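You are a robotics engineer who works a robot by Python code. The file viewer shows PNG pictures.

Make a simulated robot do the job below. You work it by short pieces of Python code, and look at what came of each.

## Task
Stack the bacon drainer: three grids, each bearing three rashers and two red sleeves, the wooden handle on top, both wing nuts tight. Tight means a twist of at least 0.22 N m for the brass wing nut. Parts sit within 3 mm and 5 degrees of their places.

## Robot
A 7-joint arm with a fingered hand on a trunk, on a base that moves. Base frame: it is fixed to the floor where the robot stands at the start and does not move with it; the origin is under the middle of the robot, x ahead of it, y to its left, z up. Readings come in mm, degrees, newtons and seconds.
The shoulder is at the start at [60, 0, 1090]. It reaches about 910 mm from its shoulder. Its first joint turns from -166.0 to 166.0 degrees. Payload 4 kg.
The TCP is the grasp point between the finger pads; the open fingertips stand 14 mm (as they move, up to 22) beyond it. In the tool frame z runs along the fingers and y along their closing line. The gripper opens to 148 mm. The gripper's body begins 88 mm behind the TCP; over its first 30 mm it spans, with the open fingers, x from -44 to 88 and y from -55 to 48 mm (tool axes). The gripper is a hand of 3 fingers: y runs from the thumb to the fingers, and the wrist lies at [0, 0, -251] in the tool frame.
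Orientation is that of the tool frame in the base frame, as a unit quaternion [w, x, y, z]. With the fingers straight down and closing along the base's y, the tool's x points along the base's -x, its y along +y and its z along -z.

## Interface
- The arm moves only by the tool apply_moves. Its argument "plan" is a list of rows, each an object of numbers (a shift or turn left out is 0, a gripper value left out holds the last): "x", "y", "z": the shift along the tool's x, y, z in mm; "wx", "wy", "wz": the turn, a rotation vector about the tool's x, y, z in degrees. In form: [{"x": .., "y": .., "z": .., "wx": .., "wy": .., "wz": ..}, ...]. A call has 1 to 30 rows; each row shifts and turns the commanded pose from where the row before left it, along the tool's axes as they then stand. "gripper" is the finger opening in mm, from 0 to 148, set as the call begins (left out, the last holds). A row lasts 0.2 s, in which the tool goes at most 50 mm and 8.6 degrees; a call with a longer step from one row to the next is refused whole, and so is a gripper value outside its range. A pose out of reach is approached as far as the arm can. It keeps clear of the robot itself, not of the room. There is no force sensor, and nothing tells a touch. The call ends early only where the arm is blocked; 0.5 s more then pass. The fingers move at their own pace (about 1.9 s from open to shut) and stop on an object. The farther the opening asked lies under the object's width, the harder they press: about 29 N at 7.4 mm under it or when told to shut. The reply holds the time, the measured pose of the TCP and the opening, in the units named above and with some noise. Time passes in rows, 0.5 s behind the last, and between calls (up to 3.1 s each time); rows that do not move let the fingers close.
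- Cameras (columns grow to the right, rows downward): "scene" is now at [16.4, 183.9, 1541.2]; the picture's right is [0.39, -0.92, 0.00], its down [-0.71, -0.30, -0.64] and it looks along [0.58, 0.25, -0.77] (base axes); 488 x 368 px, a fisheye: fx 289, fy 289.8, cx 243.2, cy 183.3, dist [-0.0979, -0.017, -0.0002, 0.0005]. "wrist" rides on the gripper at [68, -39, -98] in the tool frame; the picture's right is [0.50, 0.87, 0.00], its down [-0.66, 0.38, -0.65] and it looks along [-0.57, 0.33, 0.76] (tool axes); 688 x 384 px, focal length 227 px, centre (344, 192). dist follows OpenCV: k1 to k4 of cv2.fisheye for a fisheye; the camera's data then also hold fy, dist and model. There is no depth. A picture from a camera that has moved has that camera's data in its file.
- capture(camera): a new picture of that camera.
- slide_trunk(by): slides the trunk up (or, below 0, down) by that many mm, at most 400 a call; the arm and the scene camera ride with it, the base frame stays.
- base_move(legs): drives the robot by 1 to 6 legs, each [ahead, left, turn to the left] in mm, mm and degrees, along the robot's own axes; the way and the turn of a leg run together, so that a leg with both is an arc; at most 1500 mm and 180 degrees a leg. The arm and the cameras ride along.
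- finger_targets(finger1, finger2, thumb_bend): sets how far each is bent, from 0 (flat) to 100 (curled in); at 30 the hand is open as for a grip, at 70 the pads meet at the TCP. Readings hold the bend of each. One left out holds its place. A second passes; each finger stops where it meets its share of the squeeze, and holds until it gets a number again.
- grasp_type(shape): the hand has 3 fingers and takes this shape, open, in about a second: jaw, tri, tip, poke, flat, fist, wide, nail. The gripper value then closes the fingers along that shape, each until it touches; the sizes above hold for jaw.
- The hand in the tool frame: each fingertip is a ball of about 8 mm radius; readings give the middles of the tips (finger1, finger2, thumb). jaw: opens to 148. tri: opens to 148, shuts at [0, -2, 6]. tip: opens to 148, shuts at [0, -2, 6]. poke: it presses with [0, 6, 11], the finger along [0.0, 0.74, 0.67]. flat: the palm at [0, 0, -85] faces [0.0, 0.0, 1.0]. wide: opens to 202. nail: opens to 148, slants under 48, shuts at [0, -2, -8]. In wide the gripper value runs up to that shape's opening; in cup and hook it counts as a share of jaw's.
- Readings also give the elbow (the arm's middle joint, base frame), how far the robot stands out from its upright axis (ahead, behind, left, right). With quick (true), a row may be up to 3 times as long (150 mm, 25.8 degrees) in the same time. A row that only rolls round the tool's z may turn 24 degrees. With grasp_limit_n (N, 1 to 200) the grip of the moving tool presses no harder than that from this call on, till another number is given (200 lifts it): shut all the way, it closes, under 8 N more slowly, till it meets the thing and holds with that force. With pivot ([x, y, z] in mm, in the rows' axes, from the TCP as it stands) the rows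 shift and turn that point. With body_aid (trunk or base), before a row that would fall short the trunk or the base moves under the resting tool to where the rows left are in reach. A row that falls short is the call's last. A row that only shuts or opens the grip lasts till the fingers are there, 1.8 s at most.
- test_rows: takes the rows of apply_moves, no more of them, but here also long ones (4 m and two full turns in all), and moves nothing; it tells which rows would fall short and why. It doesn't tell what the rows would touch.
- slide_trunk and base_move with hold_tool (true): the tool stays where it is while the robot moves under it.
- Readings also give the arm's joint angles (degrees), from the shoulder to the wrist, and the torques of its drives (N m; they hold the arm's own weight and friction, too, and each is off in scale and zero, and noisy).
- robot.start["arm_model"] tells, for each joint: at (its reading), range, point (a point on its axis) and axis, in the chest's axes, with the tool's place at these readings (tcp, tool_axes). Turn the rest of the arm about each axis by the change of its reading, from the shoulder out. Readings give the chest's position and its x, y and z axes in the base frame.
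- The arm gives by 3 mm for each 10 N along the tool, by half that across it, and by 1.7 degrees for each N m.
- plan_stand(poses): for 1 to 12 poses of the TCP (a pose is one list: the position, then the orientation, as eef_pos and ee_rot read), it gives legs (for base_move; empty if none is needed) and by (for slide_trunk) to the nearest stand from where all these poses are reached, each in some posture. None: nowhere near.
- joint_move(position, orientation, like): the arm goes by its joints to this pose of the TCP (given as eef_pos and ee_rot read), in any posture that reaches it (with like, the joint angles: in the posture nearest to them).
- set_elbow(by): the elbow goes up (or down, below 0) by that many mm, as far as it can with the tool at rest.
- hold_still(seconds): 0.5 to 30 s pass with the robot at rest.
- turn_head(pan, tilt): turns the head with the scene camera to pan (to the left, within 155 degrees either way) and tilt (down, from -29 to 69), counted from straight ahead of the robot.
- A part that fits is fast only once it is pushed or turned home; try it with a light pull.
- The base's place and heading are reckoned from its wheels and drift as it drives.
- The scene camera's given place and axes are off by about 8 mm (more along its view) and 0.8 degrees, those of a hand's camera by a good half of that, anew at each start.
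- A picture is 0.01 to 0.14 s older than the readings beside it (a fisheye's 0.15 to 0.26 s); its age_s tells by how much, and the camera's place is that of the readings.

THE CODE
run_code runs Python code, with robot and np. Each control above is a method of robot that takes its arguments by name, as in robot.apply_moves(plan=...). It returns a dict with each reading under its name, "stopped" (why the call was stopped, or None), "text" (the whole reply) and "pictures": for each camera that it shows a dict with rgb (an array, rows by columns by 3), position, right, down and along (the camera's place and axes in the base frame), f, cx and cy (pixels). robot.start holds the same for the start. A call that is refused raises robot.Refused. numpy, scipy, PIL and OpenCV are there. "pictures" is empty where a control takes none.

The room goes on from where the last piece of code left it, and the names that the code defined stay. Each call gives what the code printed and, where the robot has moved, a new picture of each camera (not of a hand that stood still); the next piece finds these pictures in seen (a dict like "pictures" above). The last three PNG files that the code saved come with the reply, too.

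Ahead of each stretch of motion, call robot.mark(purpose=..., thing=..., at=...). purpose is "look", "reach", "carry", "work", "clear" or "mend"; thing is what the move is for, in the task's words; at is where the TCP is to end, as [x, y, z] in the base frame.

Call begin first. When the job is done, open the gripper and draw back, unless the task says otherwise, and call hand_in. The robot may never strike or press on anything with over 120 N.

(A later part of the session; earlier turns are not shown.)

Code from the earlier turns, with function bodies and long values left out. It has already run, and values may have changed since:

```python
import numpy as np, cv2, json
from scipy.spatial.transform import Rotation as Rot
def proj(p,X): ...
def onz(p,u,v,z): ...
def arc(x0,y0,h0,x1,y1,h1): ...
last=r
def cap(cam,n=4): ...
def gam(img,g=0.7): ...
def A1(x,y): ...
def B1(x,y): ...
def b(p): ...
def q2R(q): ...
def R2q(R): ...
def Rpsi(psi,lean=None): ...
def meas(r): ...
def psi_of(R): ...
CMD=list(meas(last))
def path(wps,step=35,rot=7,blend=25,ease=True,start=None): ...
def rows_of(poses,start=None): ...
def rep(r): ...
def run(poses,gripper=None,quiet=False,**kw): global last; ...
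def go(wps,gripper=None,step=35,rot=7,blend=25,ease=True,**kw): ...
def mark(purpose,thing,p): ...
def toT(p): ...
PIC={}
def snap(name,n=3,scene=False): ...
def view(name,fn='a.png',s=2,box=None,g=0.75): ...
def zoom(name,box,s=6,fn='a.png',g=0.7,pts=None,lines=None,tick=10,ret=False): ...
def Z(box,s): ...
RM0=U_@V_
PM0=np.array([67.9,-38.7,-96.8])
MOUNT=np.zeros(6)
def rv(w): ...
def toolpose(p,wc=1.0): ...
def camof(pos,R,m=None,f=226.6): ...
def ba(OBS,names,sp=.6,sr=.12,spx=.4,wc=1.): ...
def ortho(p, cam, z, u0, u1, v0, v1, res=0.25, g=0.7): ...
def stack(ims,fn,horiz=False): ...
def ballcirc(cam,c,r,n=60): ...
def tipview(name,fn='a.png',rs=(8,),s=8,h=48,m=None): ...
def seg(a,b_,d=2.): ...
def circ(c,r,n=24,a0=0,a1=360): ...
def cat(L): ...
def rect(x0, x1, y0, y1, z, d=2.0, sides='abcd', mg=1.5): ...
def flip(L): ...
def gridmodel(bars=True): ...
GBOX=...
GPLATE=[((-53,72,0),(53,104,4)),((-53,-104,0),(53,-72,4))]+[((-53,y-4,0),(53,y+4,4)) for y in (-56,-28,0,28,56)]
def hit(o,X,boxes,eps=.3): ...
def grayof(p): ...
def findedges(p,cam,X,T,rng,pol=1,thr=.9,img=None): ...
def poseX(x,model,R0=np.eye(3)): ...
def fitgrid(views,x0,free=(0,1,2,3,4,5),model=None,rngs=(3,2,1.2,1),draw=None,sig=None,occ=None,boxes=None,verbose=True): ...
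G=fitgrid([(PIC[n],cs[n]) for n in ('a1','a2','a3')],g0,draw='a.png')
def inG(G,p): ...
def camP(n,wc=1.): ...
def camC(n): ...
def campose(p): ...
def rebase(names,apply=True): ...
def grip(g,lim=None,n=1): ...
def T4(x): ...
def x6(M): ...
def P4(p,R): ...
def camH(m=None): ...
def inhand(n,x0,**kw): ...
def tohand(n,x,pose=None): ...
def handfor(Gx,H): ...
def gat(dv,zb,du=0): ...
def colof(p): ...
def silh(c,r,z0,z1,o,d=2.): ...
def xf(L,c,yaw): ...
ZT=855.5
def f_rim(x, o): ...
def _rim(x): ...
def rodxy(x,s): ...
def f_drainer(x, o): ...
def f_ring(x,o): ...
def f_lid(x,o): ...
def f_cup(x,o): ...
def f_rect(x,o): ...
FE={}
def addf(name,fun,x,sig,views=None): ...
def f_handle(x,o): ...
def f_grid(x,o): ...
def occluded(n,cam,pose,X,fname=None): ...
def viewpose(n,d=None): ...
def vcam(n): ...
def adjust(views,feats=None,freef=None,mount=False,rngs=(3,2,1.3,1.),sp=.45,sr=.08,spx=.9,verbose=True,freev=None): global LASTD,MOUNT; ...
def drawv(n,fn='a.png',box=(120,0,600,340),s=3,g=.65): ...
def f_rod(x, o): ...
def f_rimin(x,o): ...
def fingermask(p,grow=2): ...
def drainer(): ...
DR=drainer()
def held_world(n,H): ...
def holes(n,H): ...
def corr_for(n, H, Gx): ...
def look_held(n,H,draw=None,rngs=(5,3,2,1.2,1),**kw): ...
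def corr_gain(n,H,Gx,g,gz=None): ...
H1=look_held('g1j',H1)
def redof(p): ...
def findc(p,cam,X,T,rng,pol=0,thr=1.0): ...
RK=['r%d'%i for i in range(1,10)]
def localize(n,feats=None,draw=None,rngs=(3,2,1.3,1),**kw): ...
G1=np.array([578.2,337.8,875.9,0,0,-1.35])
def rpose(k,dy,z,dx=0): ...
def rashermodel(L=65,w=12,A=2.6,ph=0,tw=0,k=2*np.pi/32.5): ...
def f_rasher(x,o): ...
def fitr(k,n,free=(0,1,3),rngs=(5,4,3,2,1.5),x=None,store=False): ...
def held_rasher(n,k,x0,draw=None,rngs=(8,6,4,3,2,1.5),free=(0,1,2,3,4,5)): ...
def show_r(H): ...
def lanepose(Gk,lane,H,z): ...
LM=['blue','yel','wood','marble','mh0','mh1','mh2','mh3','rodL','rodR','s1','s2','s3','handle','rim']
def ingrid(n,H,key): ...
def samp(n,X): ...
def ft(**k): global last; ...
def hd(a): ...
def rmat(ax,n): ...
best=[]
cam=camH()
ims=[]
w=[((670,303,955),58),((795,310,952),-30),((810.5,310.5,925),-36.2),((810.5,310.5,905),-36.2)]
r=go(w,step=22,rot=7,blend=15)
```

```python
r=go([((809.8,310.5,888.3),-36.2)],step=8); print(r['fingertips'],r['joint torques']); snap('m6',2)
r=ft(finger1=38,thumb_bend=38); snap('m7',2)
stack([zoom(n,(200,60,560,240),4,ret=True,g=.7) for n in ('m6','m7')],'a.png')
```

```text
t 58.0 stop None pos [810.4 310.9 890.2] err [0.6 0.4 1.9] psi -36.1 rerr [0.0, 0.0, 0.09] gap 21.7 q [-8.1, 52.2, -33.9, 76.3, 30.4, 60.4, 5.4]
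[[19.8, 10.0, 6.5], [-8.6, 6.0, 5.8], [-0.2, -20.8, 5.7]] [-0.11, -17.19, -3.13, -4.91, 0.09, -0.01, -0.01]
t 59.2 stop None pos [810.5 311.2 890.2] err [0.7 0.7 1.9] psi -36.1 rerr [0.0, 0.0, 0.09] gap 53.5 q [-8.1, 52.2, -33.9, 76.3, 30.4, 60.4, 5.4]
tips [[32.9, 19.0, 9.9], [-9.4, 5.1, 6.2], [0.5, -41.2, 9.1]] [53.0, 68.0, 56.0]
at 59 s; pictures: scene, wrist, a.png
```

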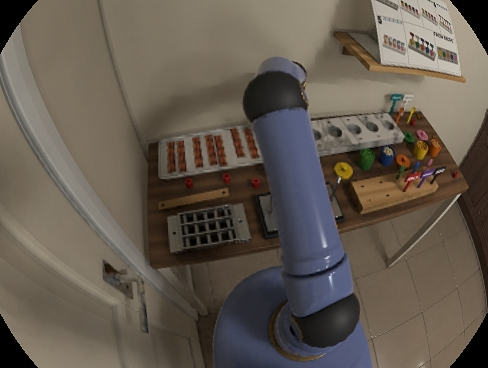

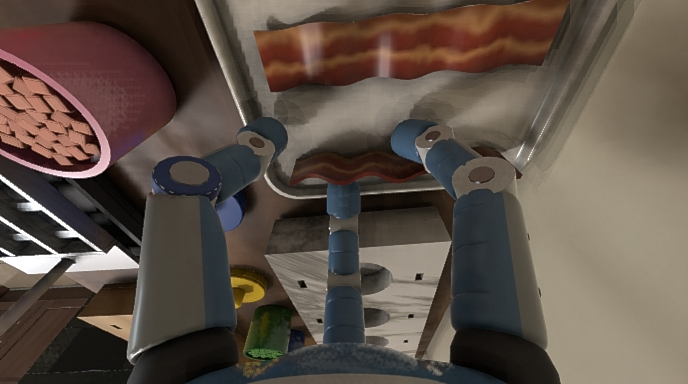

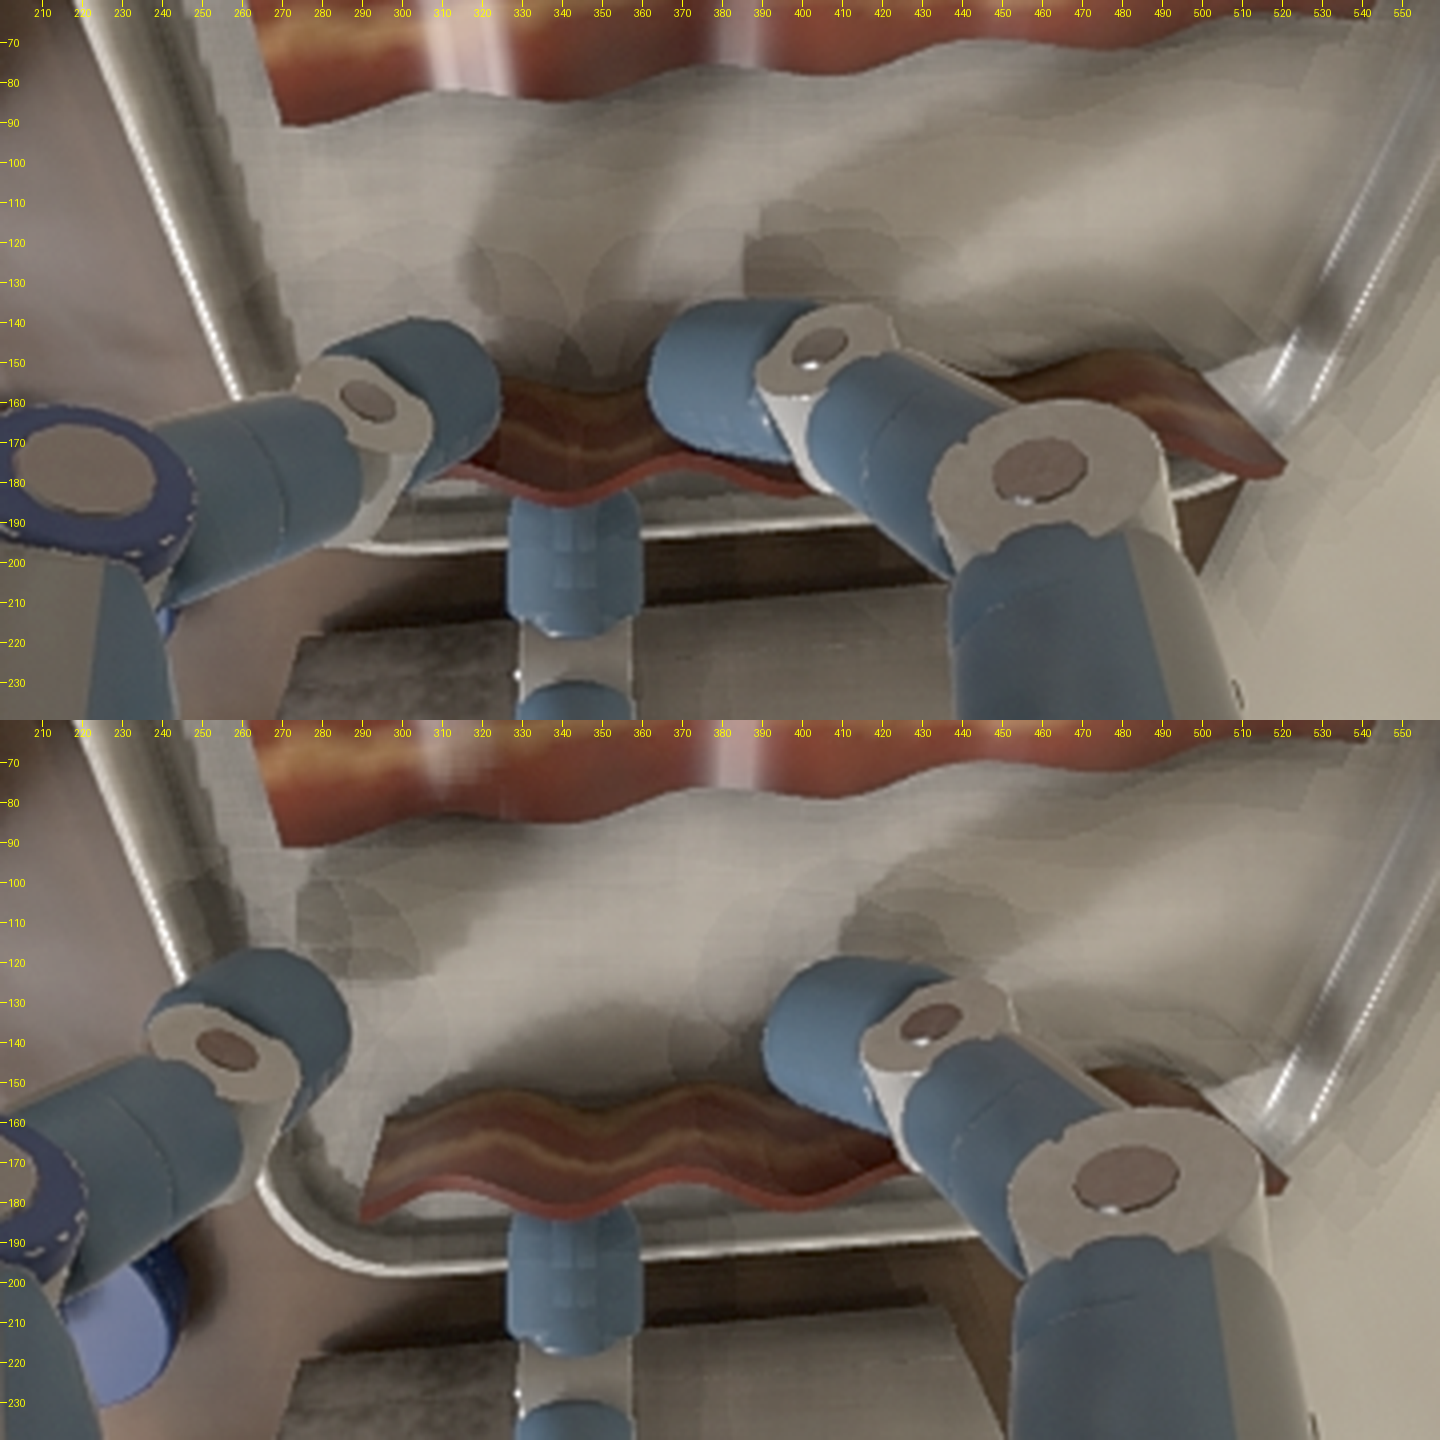

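```python
c=CMD[0].copy()
r=run([(c+[0,2,0],CMD[1]),(c+[0,5,0],CMD[1]),(c+[0,8,0],CMD[1]),(c+[0,11,0],CMD[1])]); print(r['fingertips'],r['bend']); snap('m8',3)
localize('m8',feats=LM+RK[:8]); stack([ortho(PIC['m8'],vcam('m8'),864,750,945,270,400,.2)],'a.png')
```

```text
t 60.6 stop None pos [809.3 322.  890.3] err [-0.5  0.5  2. ] psi -36.1 rerr [0.03, -0.11, 0.09] gap 87.8 q [-9.4, 51.5, -33.8, 77.4, 30.3, 59.8, 6.2]
[[44.4, 25.9, 9.1], [-9.4, 5.1, 6.2], [0.0, -66.7, 8.2]] [46.0, 69.0, 45.0]
m8 [0.09, 0.43, 0.17, 0.01, 0.01, -0.01] sd [0.14, 0.12, 0.14] vs cmd [-0.2  0.5  1.7] [-0.02, -0.1, 0.09] n 164
at 61 s; pictures: scene, wrist, a.png
```

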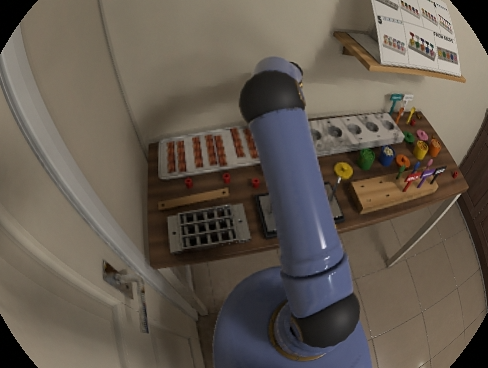

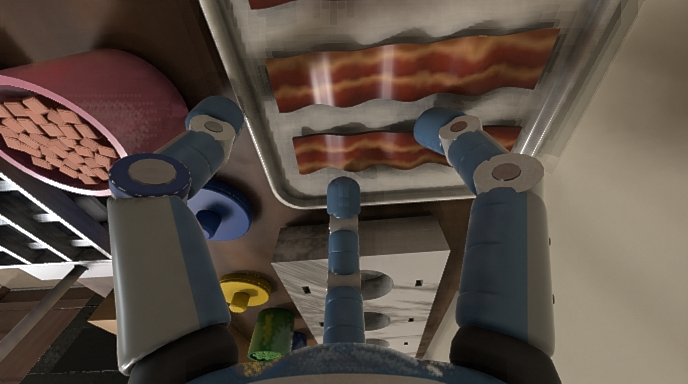

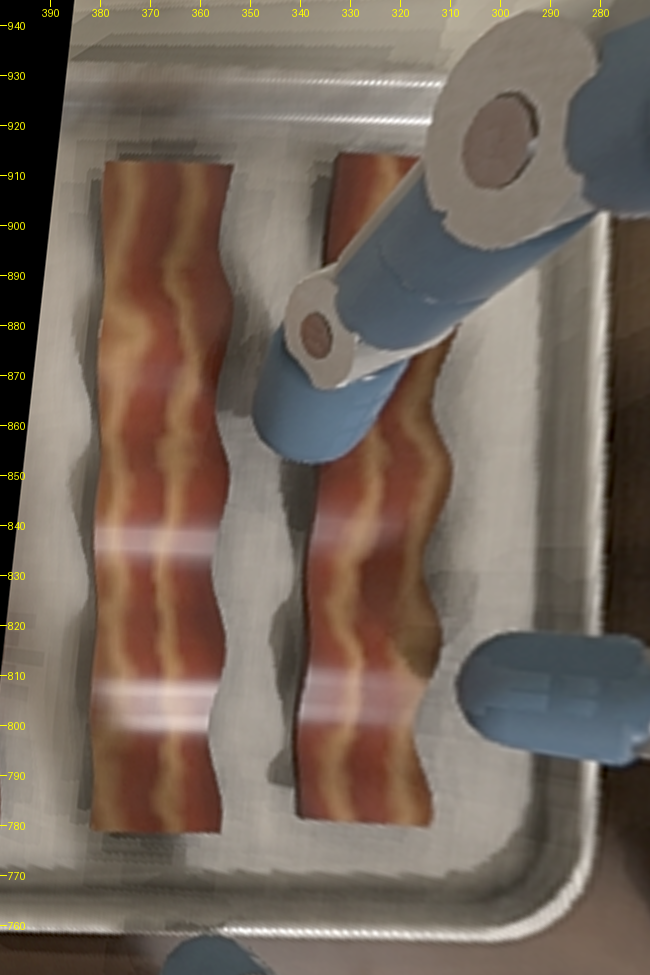

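```python
FE['r9']['x'][:4]=[847,324.6,864.4,-3.4+180]
for flipx in (0,180):
    x=FE['r9']['x'].copy(); x[3]=-3.4+flipx; print(fitr('r9','m8',(0,1,3),x=x)[:4].round(2).tolist(), np.median([0]))
x=FE['r9']['x'].copy(); x[3]=-3.4; x=fitr('r9','m8',(0,1,3,7,8),x=x,store=True); print(x.round(2).tolist())
def rpose2(k,dy,z,dx=0):
    p,a=rpose(k,dy,z,dx); return p,a-120
mark('reach','rasher',rpose2('r9',7.3,875)[0])
p,ps_=rpose2('r9',7.3,892)
r=go([(CMD[0]+[6,2,9],None),(p+[-6,0,5],ps_),(p,ps_)],gripper=40,step=12,grasp_limit_n=10); print(r['fingertips'],r['bend']); snap('m9',3)
localize('m9',feats=LM+RK[:8]); print(fitr('r9','m9')[:4].round(2).tolist()); stack([ortho(PIC['m9'],vcam('m9'),864,750,945,270,400,.2)],'a.png')
```

```text
[846.64, 325.28, 864.4, -3.06] 0.0
[846.6, 325.27, 864.4, 176.9] 0.0
[846.6, 325.15, 864.4, -3.81, 65.46, 12.6, 2.48, -0.49, 0.09, 0.19]
t 62.1 stop None pos [847.6 332.8 893. ] err [0.6 0.4 1. ] psi -33.8 rerr [-0.14, 0.08, 0.06] gap 38.9 q [-7.6, 57.2, -32.7, 64.5, 29.7, 66.1, 9.0]
[[25.8, 14.1, 5.8], [-20.7, 12.0, 4.8], [0.2, -26.5, 4.9]] [59.0, 61.0, 60.0]
m9 [0.08, 0.32, 0.21, -0.02, -0.02, -0.12] sd [0.18, 0.1, 0.16] vs cmd [0.  0.7 1.1] [-0.12, 0.06, -0.16] n 211
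[846.47, 325.48, 864.4, -3.16]
at 62 s; pictures: scene, wrist, a.png
```

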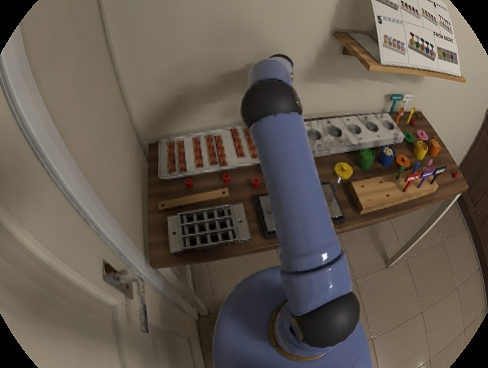

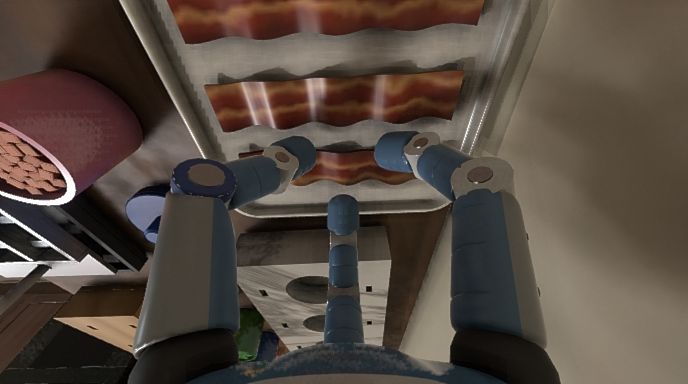

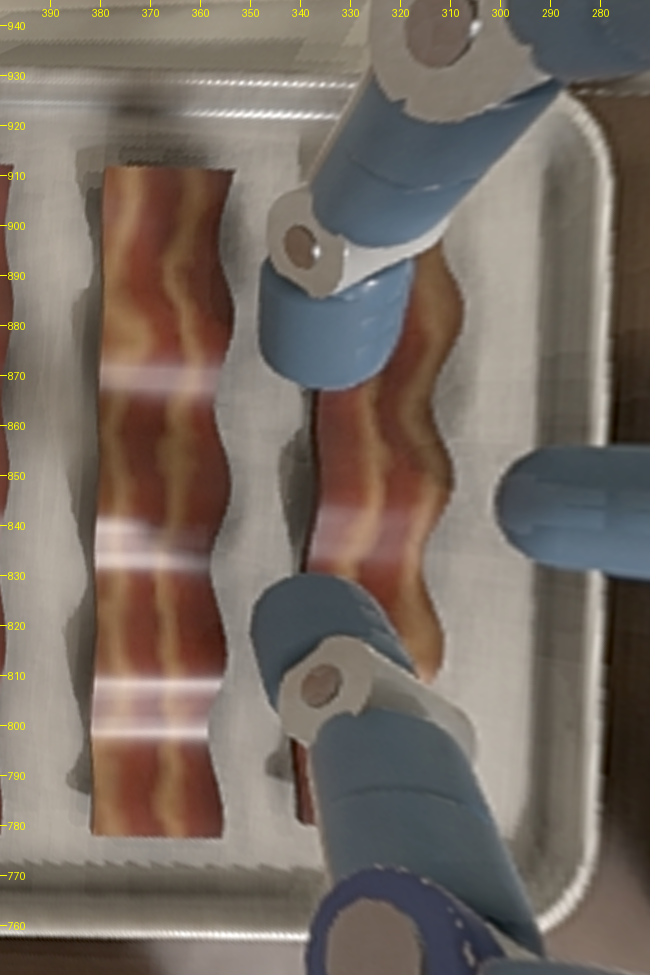

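```python
FE['r9']['x'][:2]=[846.5,325.4];FE['r9']['x'][3]=-3.3
p,ps_=rpose2('r9',6.8,887)
r=go([(p,ps_)],step=5); print(r['fingertips'],r['bend'],r['joint torques'])
```

```text
t 62.9 stop None pos [847.4 332.2 887.7] err [0.5 0.  0.7] psi -33.4 rerr [-0.14, 0.08, -0.13] gap 38.7 q [-7.4, 57.5, -32.4, 64.6, 29.7, 65.6, 8.4]
[[24.2, 14.2, 6.2], [-24.6, 14.4, 5.7], [0.9, -28.2, 5.7]] [59.0, 59.0, 60.0] [0.6, -18.1, -3.17, -5.81, 0.05, 0.01, -0.02]
at 63 s; pictures: scene, wrist
```

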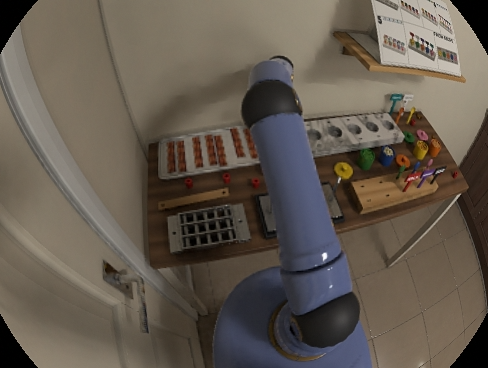

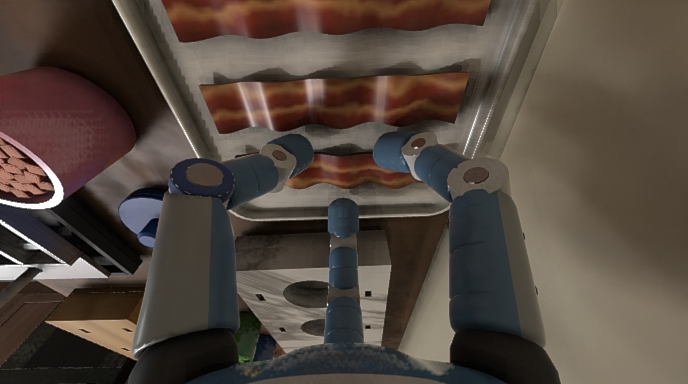

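```python
p,ps_=rpose2('r9',6.8,873.5)
r=go([(p,ps_)],step=5); print(r['fingertips'],r['bend'],r['joint torques']); snap('m10',3)
localize('m10',feats=LM+RK[:7]); print(viewpose('m10')[0]); print(fitr('r9','m10')[:4].round(2).tolist(),fitr('r8','m10')[:4].round(2).tolist())
zoom('m10',(220,90,480,250),5,'a.png')
```

```text
t 63.8 stop None pos [849.3 331.3 879. ] err [ 2.4 -0.9  5.5] psi -33.4 rerr [-0.04, -0.25, -0.13] gap 39.6 q [-7.2, 58.4, -32.0, 64.8, 30.0, 64.4, 8.3]
[[24.2, 14.2, 6.2], [-24.6, 14.4, 5.7], [0.9, -28.2, 5.7]] [59.0, 59.0, 59.0] [0.21, -13.38, -2.02, -2.66, -0.15, 0.15, -0.03]
m10 [-0.63, 0.01, 1.24, -0.02, 0.02, -0.07] sd [0.24, 0.12, 0.16] vs cmd [ 0.6 -0.1  5.5] [-0.08, -0.15, -0.19] n 162
[847.5 332.1 879. ]
[845.83, 324.39, 864.4, -3.99] [844.41, 368.3, 864.12, -0.77]
at 64 s; pictures: scene, wrist, a.png
```

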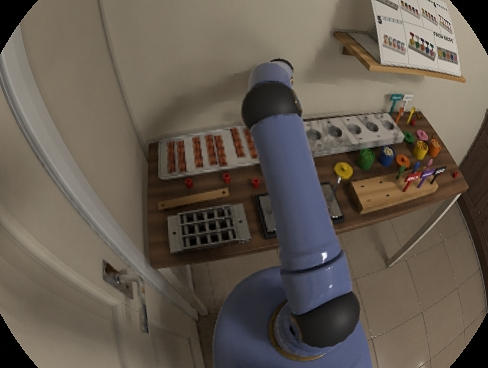

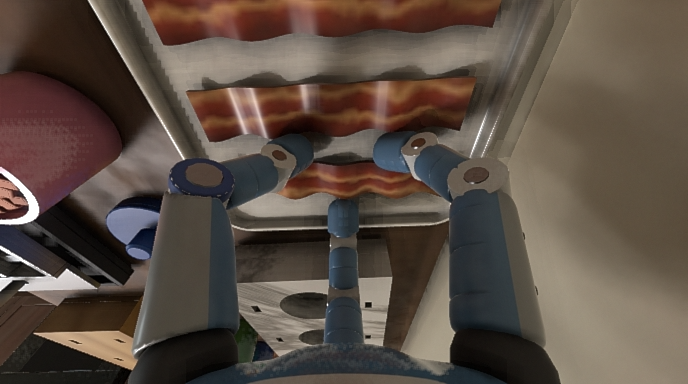

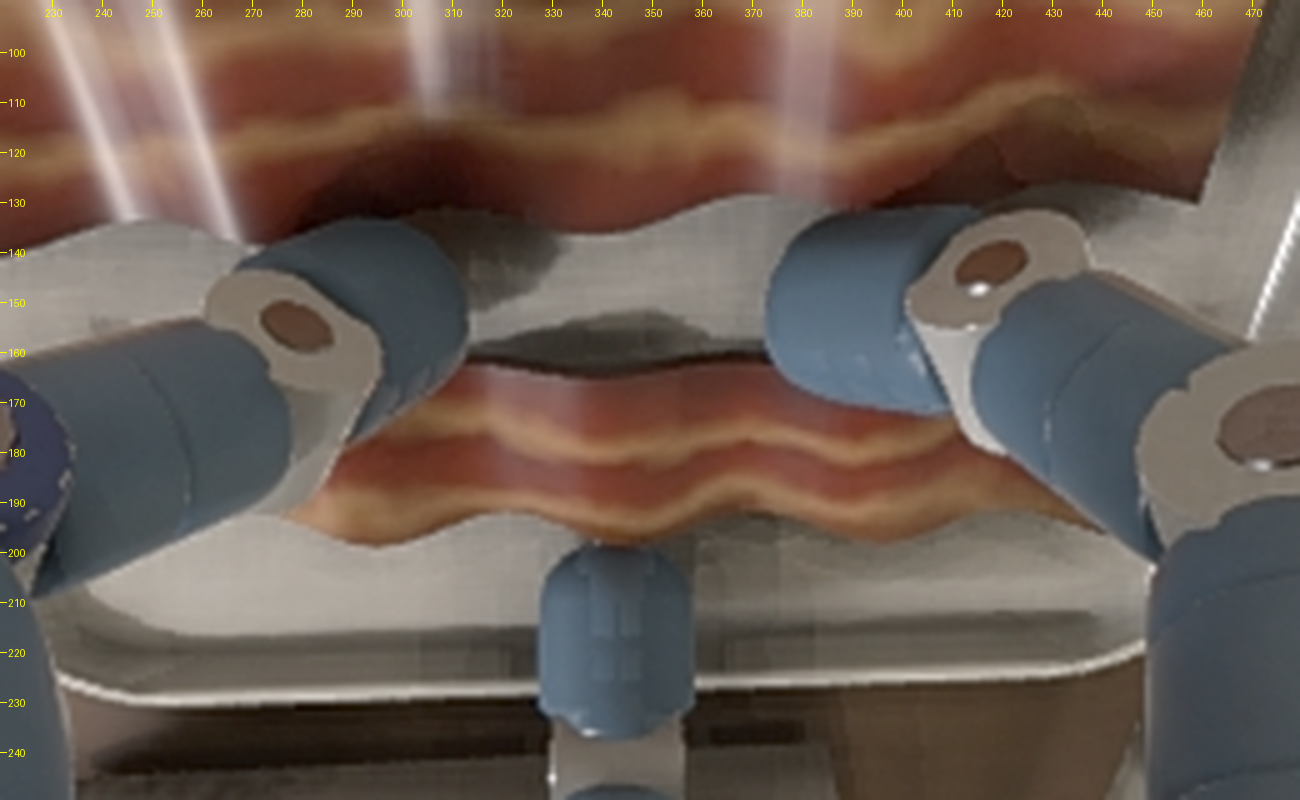

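```python
r=run([(CMD[0]+[0,0,4.3],CMD[1])],grasp_limit_n=8)
r=ft(finger2=70); snap('m11',3)
def rH(dy,z,psi_rel,dx=0):
    # rasher pose in the hand; psi_rel = heading (hand axes) from the single finger to the pair
    ax=hd(psi_rel-90); return np.r_[hd(psi_rel)*dy+ax*dx+[0,0,z],0,0,psi_rel-90]
Hr=held_rasher('m11','r9',rH(-7,-14.5,120),free=(0,1,2,5))
mark('carry','rasher',(619,338,906))
r=go([(CMD[0]+[0,0,24],None)],step=8,ease=False); print(r['fingertips'],r['joint torques']); snap('m12',3)
Hr=held_rasher('m12','r9',Hr); show_r(Hr)
stack([zoom(n,(200,100,500,240),4,ret=True) for n in ('m10','m11','m12')],'a.png')
```

```text
t 64.2 stop None pos [849.4 331.1 879.1] err [ 2.6 -1.   1.3] psi -33.4 rerr [0.03, -0.11, -0.13] gap 40.2 q [-7.1, 58.3, -32.0, 64.7, 29.9, 64.6, 8.3]
t 65.1 stop None pos [847.4 331.5 880.7] err [ 0.5 -0.7  2.9] psi -33.3 rerr [-0.36, 0.01, -0.04] gap 34.4 q [-7.4, 58.1, -32.2, 64.9, 29.6, 64.5, 8.5]
tips [[24.2, 14.2, 6.2], [-21.7, 12.8, 9.0], [0.9, -28.2, 5.7]] [59.0, 60.0, 59.0]
rasher in hand [1.29, -5.76, -14.64, 0.0, 0.0, 29.81] n 33 med 0.41
t 66.2 stop None pos [847.8 334.1 903.3] err [0.9 2.  1.5] psi -33.5 rerr [0.03, -0.11, -0.2] gap 34.6 q [-7.4, 56.4, -32.4, 64.0, 28.9, 67.1, 9.0]
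[[24.2, 14.2, 6.2], [-21.7, 12.8, 9.0], [-0.2, -28.6, 6.2]] [0.5, -18.91, -3.36, -5.81, -0.02, 0.1, 0.03]
rasher in hand [0.95, -5.27, -15.11, 2.15, -0.21, 31.62] n 30 med 0.44
yaw 31.6 pitch 0.8 roll 2.0
at 66 s; pictures: scene, wrist, a.png
```

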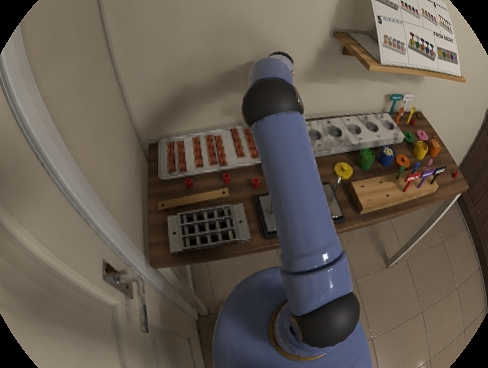

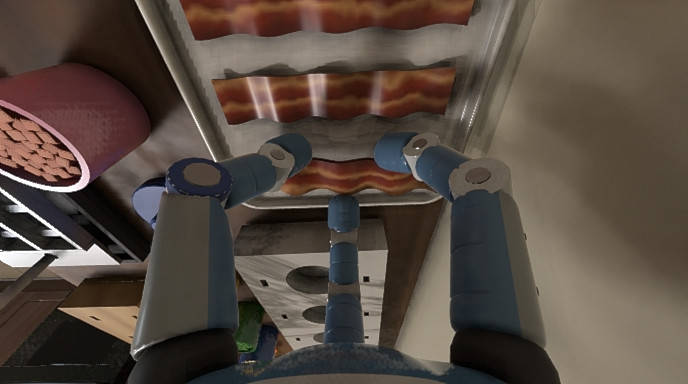

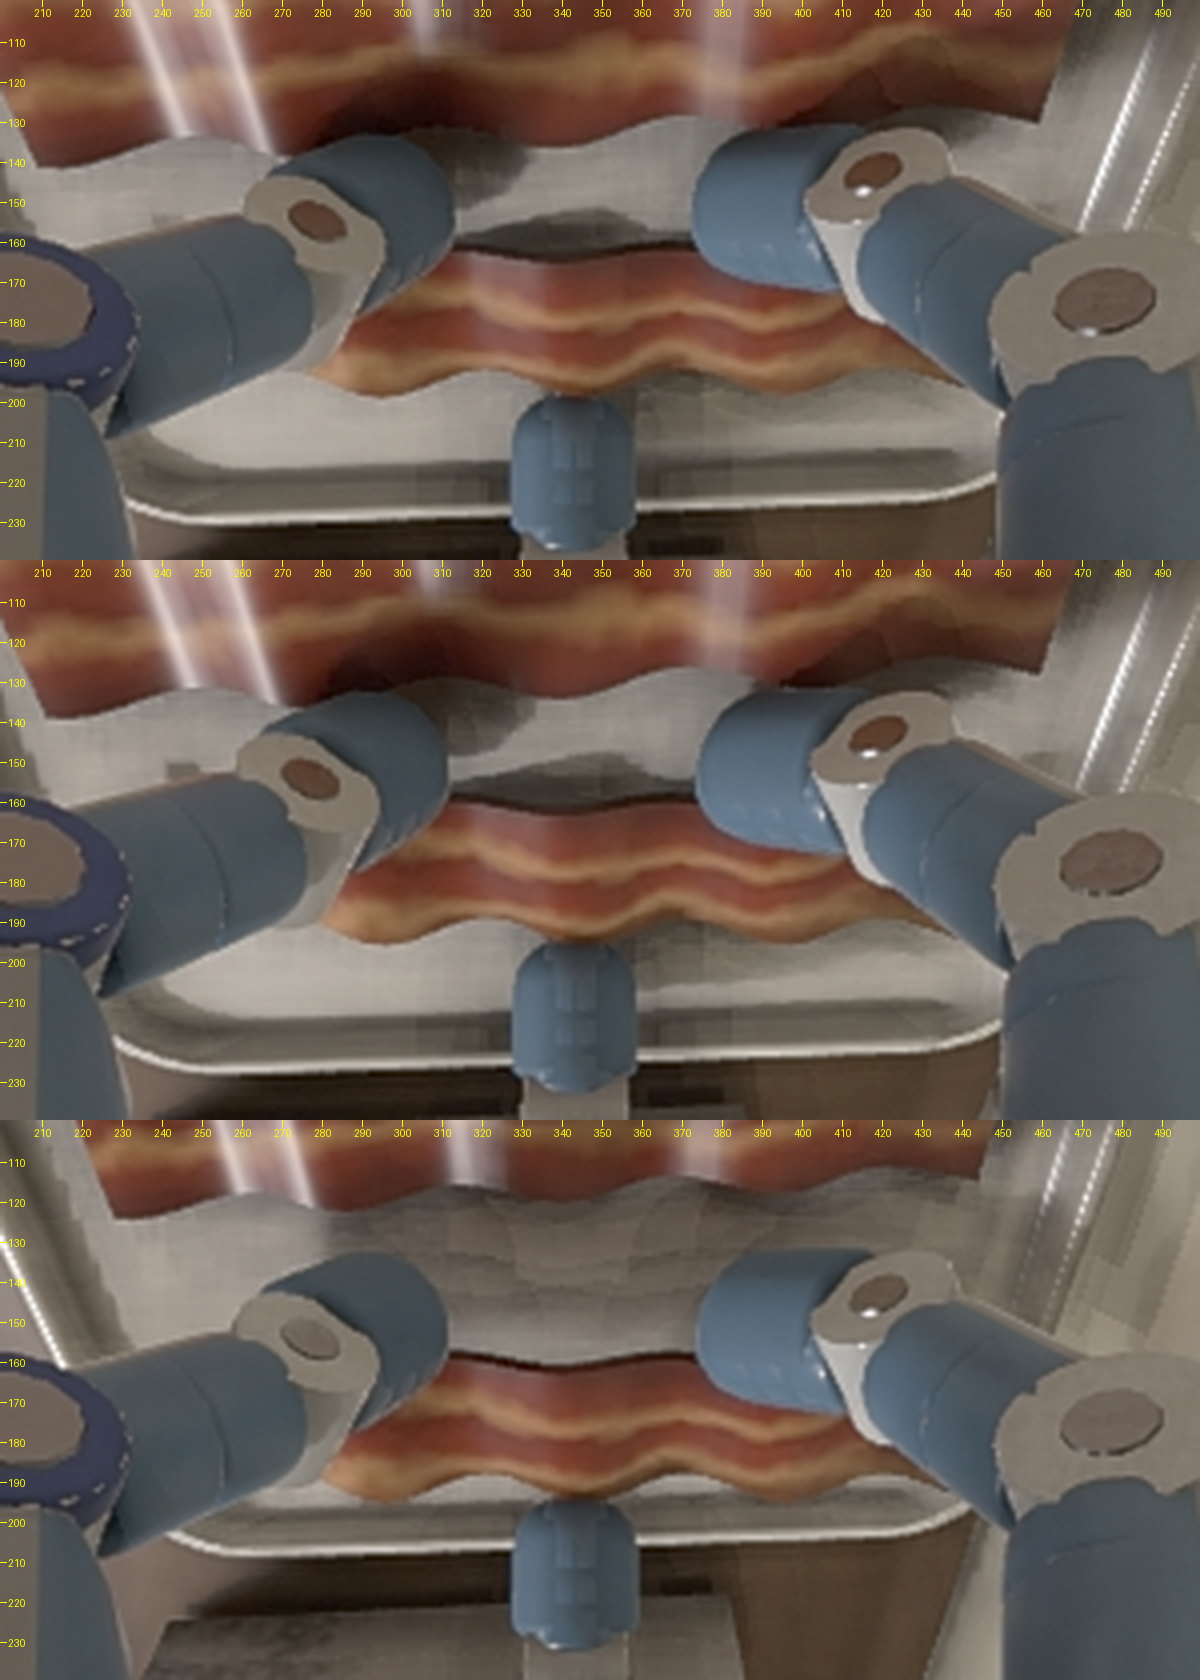

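```python
def lanepose(Gk,lane,H,z,base=-90):
    ax=rv(H[3:])[:,0]; yaw=np.degrees(np.arctan2(ax[1],ax[0])); ps=Gk[5]+base-yaw
    c=inG(Gk,(lane,0,0))-rv([0,0,ps])@[H[0],H[1],0]; c[2]=z; return c,ps
def gk(key): g=FE[key]['x']; return np.r_[g[:3],0,0,g[3]]
p,ps_=lanepose(gk('G1'),34,Hr,918,90);print(p,ps_)
r=go([((825,335,938),-20),((690,337,942),45),(p+[8,0,16],ps_),(p,ps_)],step=28,rot=8); print(r['fingertips']); snap('m13',3)
Hr=held_rasher('m13','r9',Hr,rngs=(3,2,1.5)); show_r(Hr)
PIC['m13']['held']=[('rasher',Hr)]
localize('m13',feats=LM+['G1']); M=ingrid('m13',Hr,'G1'); view('m13','a.png')
```

```text
[607.3 338.9 918. ] 56.87467173552787
t 69.6 stop None pos [608.4 339.3 918.8] err [1.  0.3 0.8] psi 56.8 rerr [0.2, -0.11, -0.06] gap 34.4 q [-1.4, 17.2, -17.6, 125.4, 8.6, 38.5, -79.5]
[[24.7, 15.5, 6.1], [-19.6, 12.1, 9.3], [-0.2, -28.6, 6.2]]
rasher in hand [0.95, -5.27, -15.11, 2.15, -0.21, 31.62] n 0 med 0.00
yaw 31.6 pitch 0.8 roll 2.0
m13 [-0.32, -0.44, 0.4, 0.07, -0.04, -0.01] sd [0.03, 0.05, 0.06] vs cmd [ 0.4 -0.   1.3] [0.22, -0.1, -0.02] n 966
in grid [34.4, 0.0, 28.3] yaw 180.0
at 70 s; pictures: scene, wrist, a.png
```

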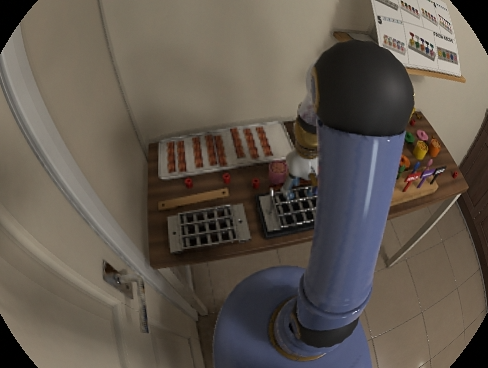

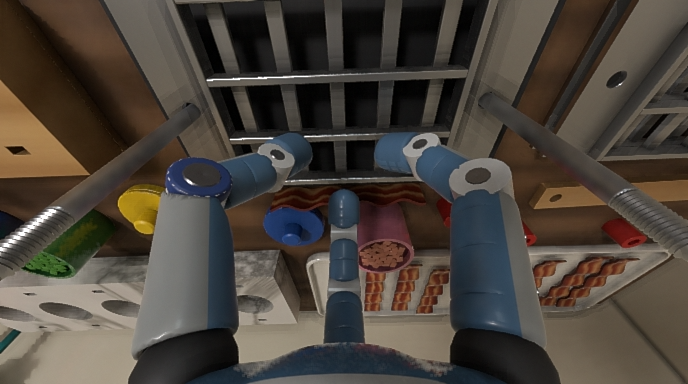

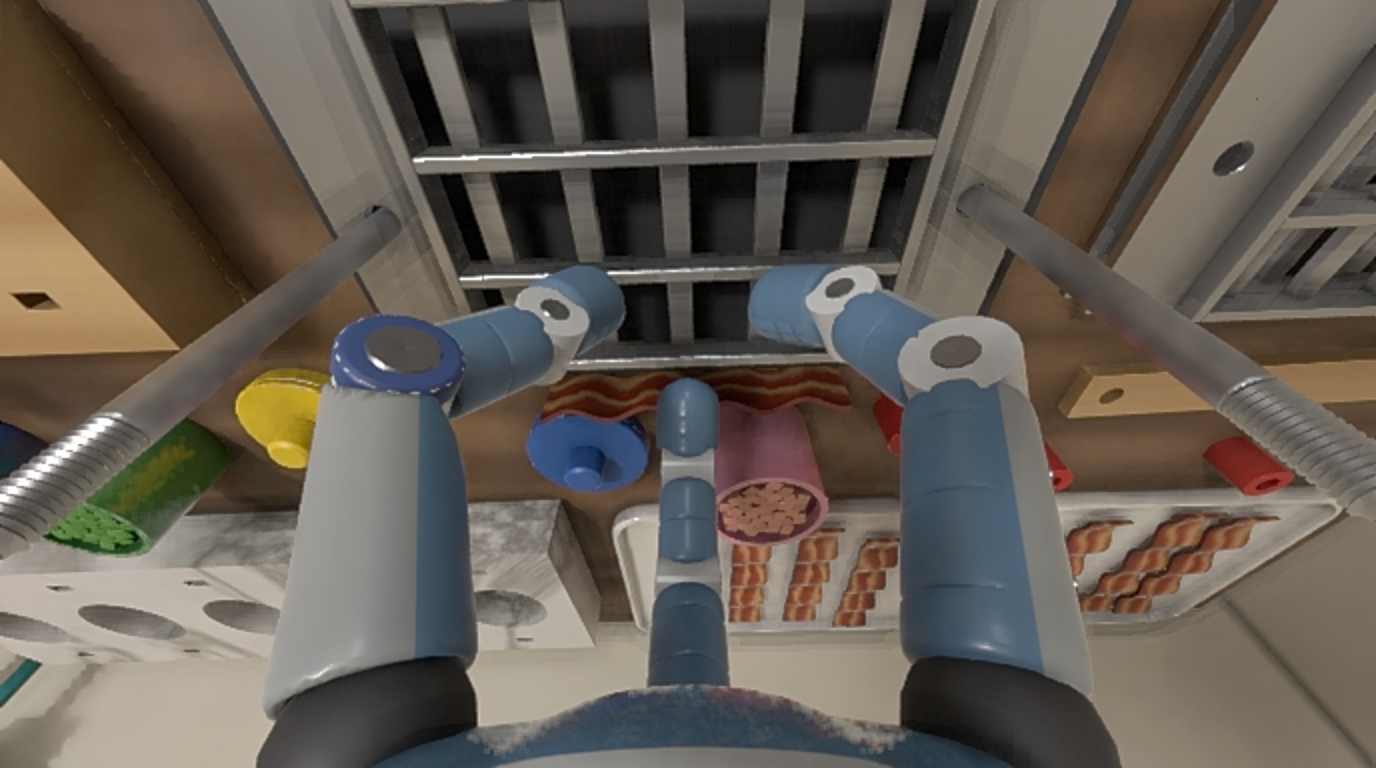

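```python
PIC['m13']['held']=[]
zoom('m13',(250,165,450,280),7,'a.png',g=.65)
cam=vcam('m13')
for uvp in [(271,205),(278,191),(426,203),(418,184)]: print(uvp,[onz(cam,*uvp,z)[:2].round(1).tolist() for z in (858,865,872,880)])
addf('pink',f_cup,[699.8,367.5,906,25],[3,3,3,3])
adjust(['m13'],feats=['pink','blue'],freev=[],rngs=(3,2,1.3))
print(last['text'])
print(robot.start['text'][:0])
zoom('m13',(0,190,110,290),9,'b.png')
```

```text
(271, 205) [[677.9, 265.8], [671.3, 269.2], [664.7, 272.6], [657.1, 276.5]]
(278, 191) [[660.7, 276.8], [654.9, 279.8], [649.1, 282.7], [642.4, 286.1]]
(426, 203) [[684.9, 415.3], [678.0, 412.1], [671.1, 408.9], [663.2, 405.2]]
(418, 184) [[660.6, 403.8], [654.7, 401.1], [648.9, 398.4], [642.2, 395.3]]
pink [699.97, 367.8, 905.88, 22.82] med 0.07
blue [701.97, 284.11, 866.82, 29.95] med 0.07
t: 69.6
eef_pos: [425.5, 551.5, 918.8]
ee_rot: [0.0, 0.087, 0.996, 0.002]
finger_gap: 34.4
shape: fingers
bend: [59.0, 61.0, 59.0]
fingertips: [[24.7, 15.5, 6.1], [-19.6, 12.1, 9.3], [-0.2, -28.6, 6.2]]
joint angles: [-1.4, 17.2, -17.6, 125.4, 8.6, 38.5, -79.5]
joint torques: [0.11, -9.27, -0.73, -5.06, -0.04, 0.09, 0.05]
elbow: [196.7, 539.9, 1400.6]
joints allow a turn about the tool's z of: [300.0, -160.0]
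trunk travel left (down, up): [-525.0, 65.0]
robot x, y, heading: [14.3, 473.3, 22.7]
stands out: [469.0, 329.0, 324.0, 297.0]
chest position: [16.1, 474.1, 1090.7]
chest axes: [[0.9211, 0.3893, 0.0], [-0.3893, 0.9211, 0.0], [0.0, 0.0, 1.0]]
head pan, tilt: [-12.0, 55.0]
at 70 s; pictures: a.png, b.png
```

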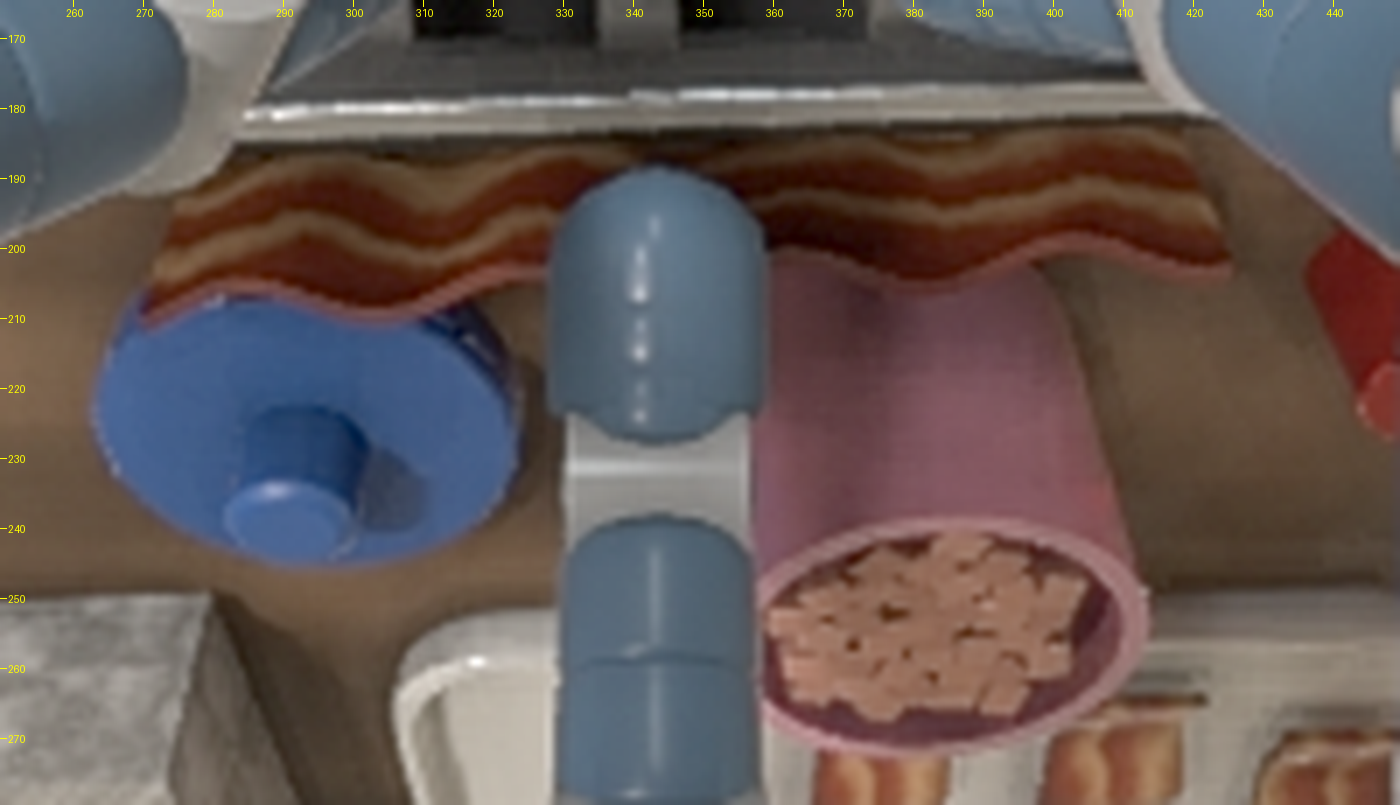

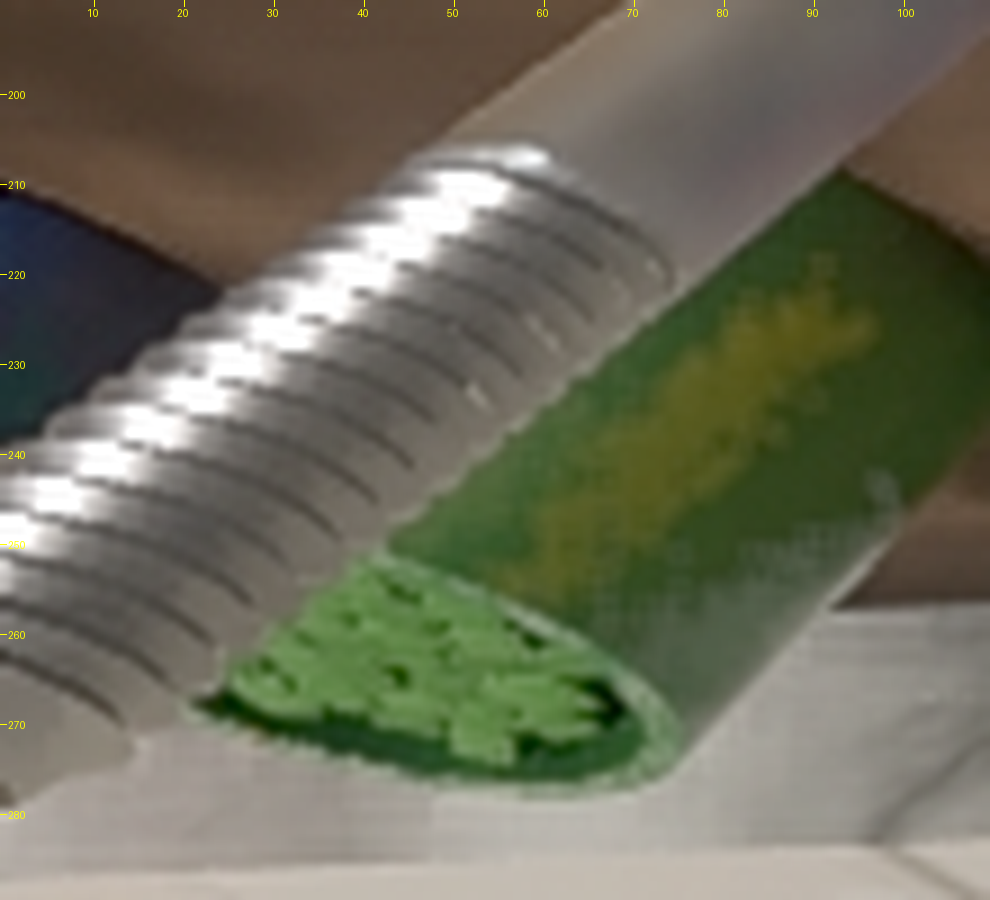

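```python
E_=4.5
MOUNT[2]-=E_; ZT+=E_
for k,f in FE.items():
    for a in ('x','x0'):
        f[a]=f[a].copy(); f[a][2]+=E_
        if k.startswith('rod'): f[a][5]+=E_
for n,p in PIC.items():
    if 'held' in p: p['held']=[(k,H+[0,0,E_,0,0,0]) for k,H in p['held']]
    for nm,M,bx in p.get('static',[]): M[2,3]+=E_
    if 'tips' in p: grayof(p); p['mask']=fingermask(p)
G[2]+=E_;G1[2]+=E_;DR[2]+=E_;H1=H1+[0,0,E_,0,0,0]
PM0=PM0+[0,0,0]
import inspect
MZ=MOUNT[2]
# refit mount (z held by its prior) with all yaws
_adj_views=['a1','a2','a3','g1a','g1e','g1f','r9a','r9e','r9f','m1','m5','m8','m13']
FE['G1']['views']=['r9f','m1','m2','m13']
for n in ('r9f','m1','m2','m13'): PIC[n]['static']=[('G1',T4(G1),GBOX+GPLATE)]
def camof(pos,R,m=None,f=226.6):
    m=MOUNT if m is None else m
    Rc=R@rv(m[3:6])@RM0
    return dict(position=pos+R@(PM0+m[:3]+[0,0,-4.5]),right=Rc[:,0],down=Rc[:,1],along=Rc[:,2],f=f,cx=343.5,cy=191.5)
MOUNT[2]+=E_
for k in FE: FE[k]['x0']=FE[k]['x'].copy()
adjust(_adj_views,feats=LM+['G1','pink'],mount=True,rngs=(1.5,1.2,1.))
tipview('m13','b.png',(8,9.7),6)
stack([ortho(PIC['m13'],vcam('m13'),884.3,625,720,260,420,.15,g=.6)],'a.png')
```

```text
mount [0.26, -0.34, 0.28, -0.22, 0.24, 0.14] sd [0.27, 0.27, 0.51, 0.04, 0.04, 0.06]
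a1 [0.12, -0.05, -0.02, -0.03, -0.02, -0.07] sd [0.27, 0.29, 0.31] vs cmd [ 0.4 -0.1 -0.1] [0.02, -0.11, -0.1] n 840
a2 [-0.4, -0.03, 0.1, -0.06, 0.04, -0.0] sd [0.21, 0.23, 0.23] vs cmd [-0.4  0.9 -0.2] [-0.09, 0.1, 0.07] n 993
a3 [0.31, -0.01, -0.11, 0.03, 0.03, -0.04] sd [0.25, 0.26, 0.25] vs cmd [ 0.2 -0.4 -0.6] [0.08, 0.11, -0.11] n 632
g1a [0.02, 0.16, -0.28, 0.05, 0.01, -0.0] sd [0.26, 0.29, 0.28] vs cmd [-0.1 -0.3  0.5] [-0.02, -0.03, 0.03] n 304
g1e [0.29, 0.0, 0.03, 0.03, -0.02, 0.03] sd [0.22, 0.21, 0.26] vs cmd [ 0.8 -0.8  1.3] [0.13, 0.04, 0.18] n 404
g1f [0.61, -0.13, -0.0, -0.01, -0.07, 0.03] sd [0.24, 0.26, 0.29] vs cmd [ 2.  -0.7  1.8] [-0.11, -0.11, 0.11] n 312
r9a [0.09, 0.11, 0.03, -0.0, -0.0, 0.0] sd [0.36, 0.3, 0.38] vs cmd [ 0.1 -0.3 -0.2] [-0.13, 0.08, -0.01] n 42
r9e [0.14, -0.01, -0.19, -0.02, -0.01, 0.06] sd [0.27, 0.27, 0.2] vs cmd [ 0.4 -0.8  1.2] [-0.01, 0.07, 0.12] n 155
r9f [-0.31, -0.1, -0.41, 0.04, 0.02, -0.0] sd [0.2, 0.2, 0.19] vs cmd [ 1.3  0.4 -0.3] [0.11, -0.15, 0.22] n 597
m1 [-0.49, 0.4, 0.01, 0.02, -0.02, -0.0] sd [0.21, 0.21, 0.16] vs cmd [0.1 1.  0.7] [0.13, -0.19, 0.14] n 896
m5 [-0.03, 0.05, 0.37, -0.02, -0.0, -0.01] sd [0.29, 0.27, 0.21] vs cmd [ 0.5 -0.1  1.2] [-0.06, -0.04, 0.08] n 248
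m8 [-0.34, 0.11, 0.03, -0.01, 0.01, -0.01] sd [0.29, 0.29, 0.21] vs cmd [-0.7  0.2  1.6] [-0.04, -0.1, 0.09] n 181
m13 [-0.1, -0.54, 0.44, 0.02, -0.01, -0.0] sd [0.19, 0.2, 0.16] vs cmd [ 0.6 -0.1  1.4] [0.18, -0.07, -0.01] n 1086
blue [702.1, 284.01, 871.39, 29.82] med 0.12
yel [675.47, 157.82, 871.75, 29.59] med 0.13
wood [561.25, -1.81, 896.7, -1.19, 45.32, 172.71] med 0.12
marble [813.54, 52.25, 897.72, 0.19, 65.08, 205.44] med 0.12
mh0 [813.04, 212.43, 897.58, 26.72] med 0.12
mh1 [813.28, 133.0, 897.84, 26.66] med 0.13
mh2 [813.24, 53.23, 897.87, 26.54] med 0.12
mh3 [814.64, -28.08, 897.39, 26.56] med 0.12
rodL [580.88, 426.45, 989.02, 3.99, 9.89, 880.08] med 0.16
rodR [576.94, 250.51, 989.3, 4.03, 10.06, 880.49] med 0.23
s1 [731.47, 622.52, 884.28, 10.06, 4.55] med 0.14
s2 [722.77, 512.49, 884.45, 10.02, 4.43] med 0.14
s3 [687.15, 435.5, 884.43, 9.99, 4.5] med 0.14
handle [678.59, 617.94, 868.47, 1.08, 13.08, 102.11, 4.58] med 0.12
rim [578.54, 338.46, 878.34, -1.31, 60.84, 106.92] med 0.12
G1 [578.45, 337.84, 880.42, -1.46] med 0.14
pink [700.04, 367.85, 910.59, 22.76] med 0.12
at 70 s; pictures: b.png, a.png
```

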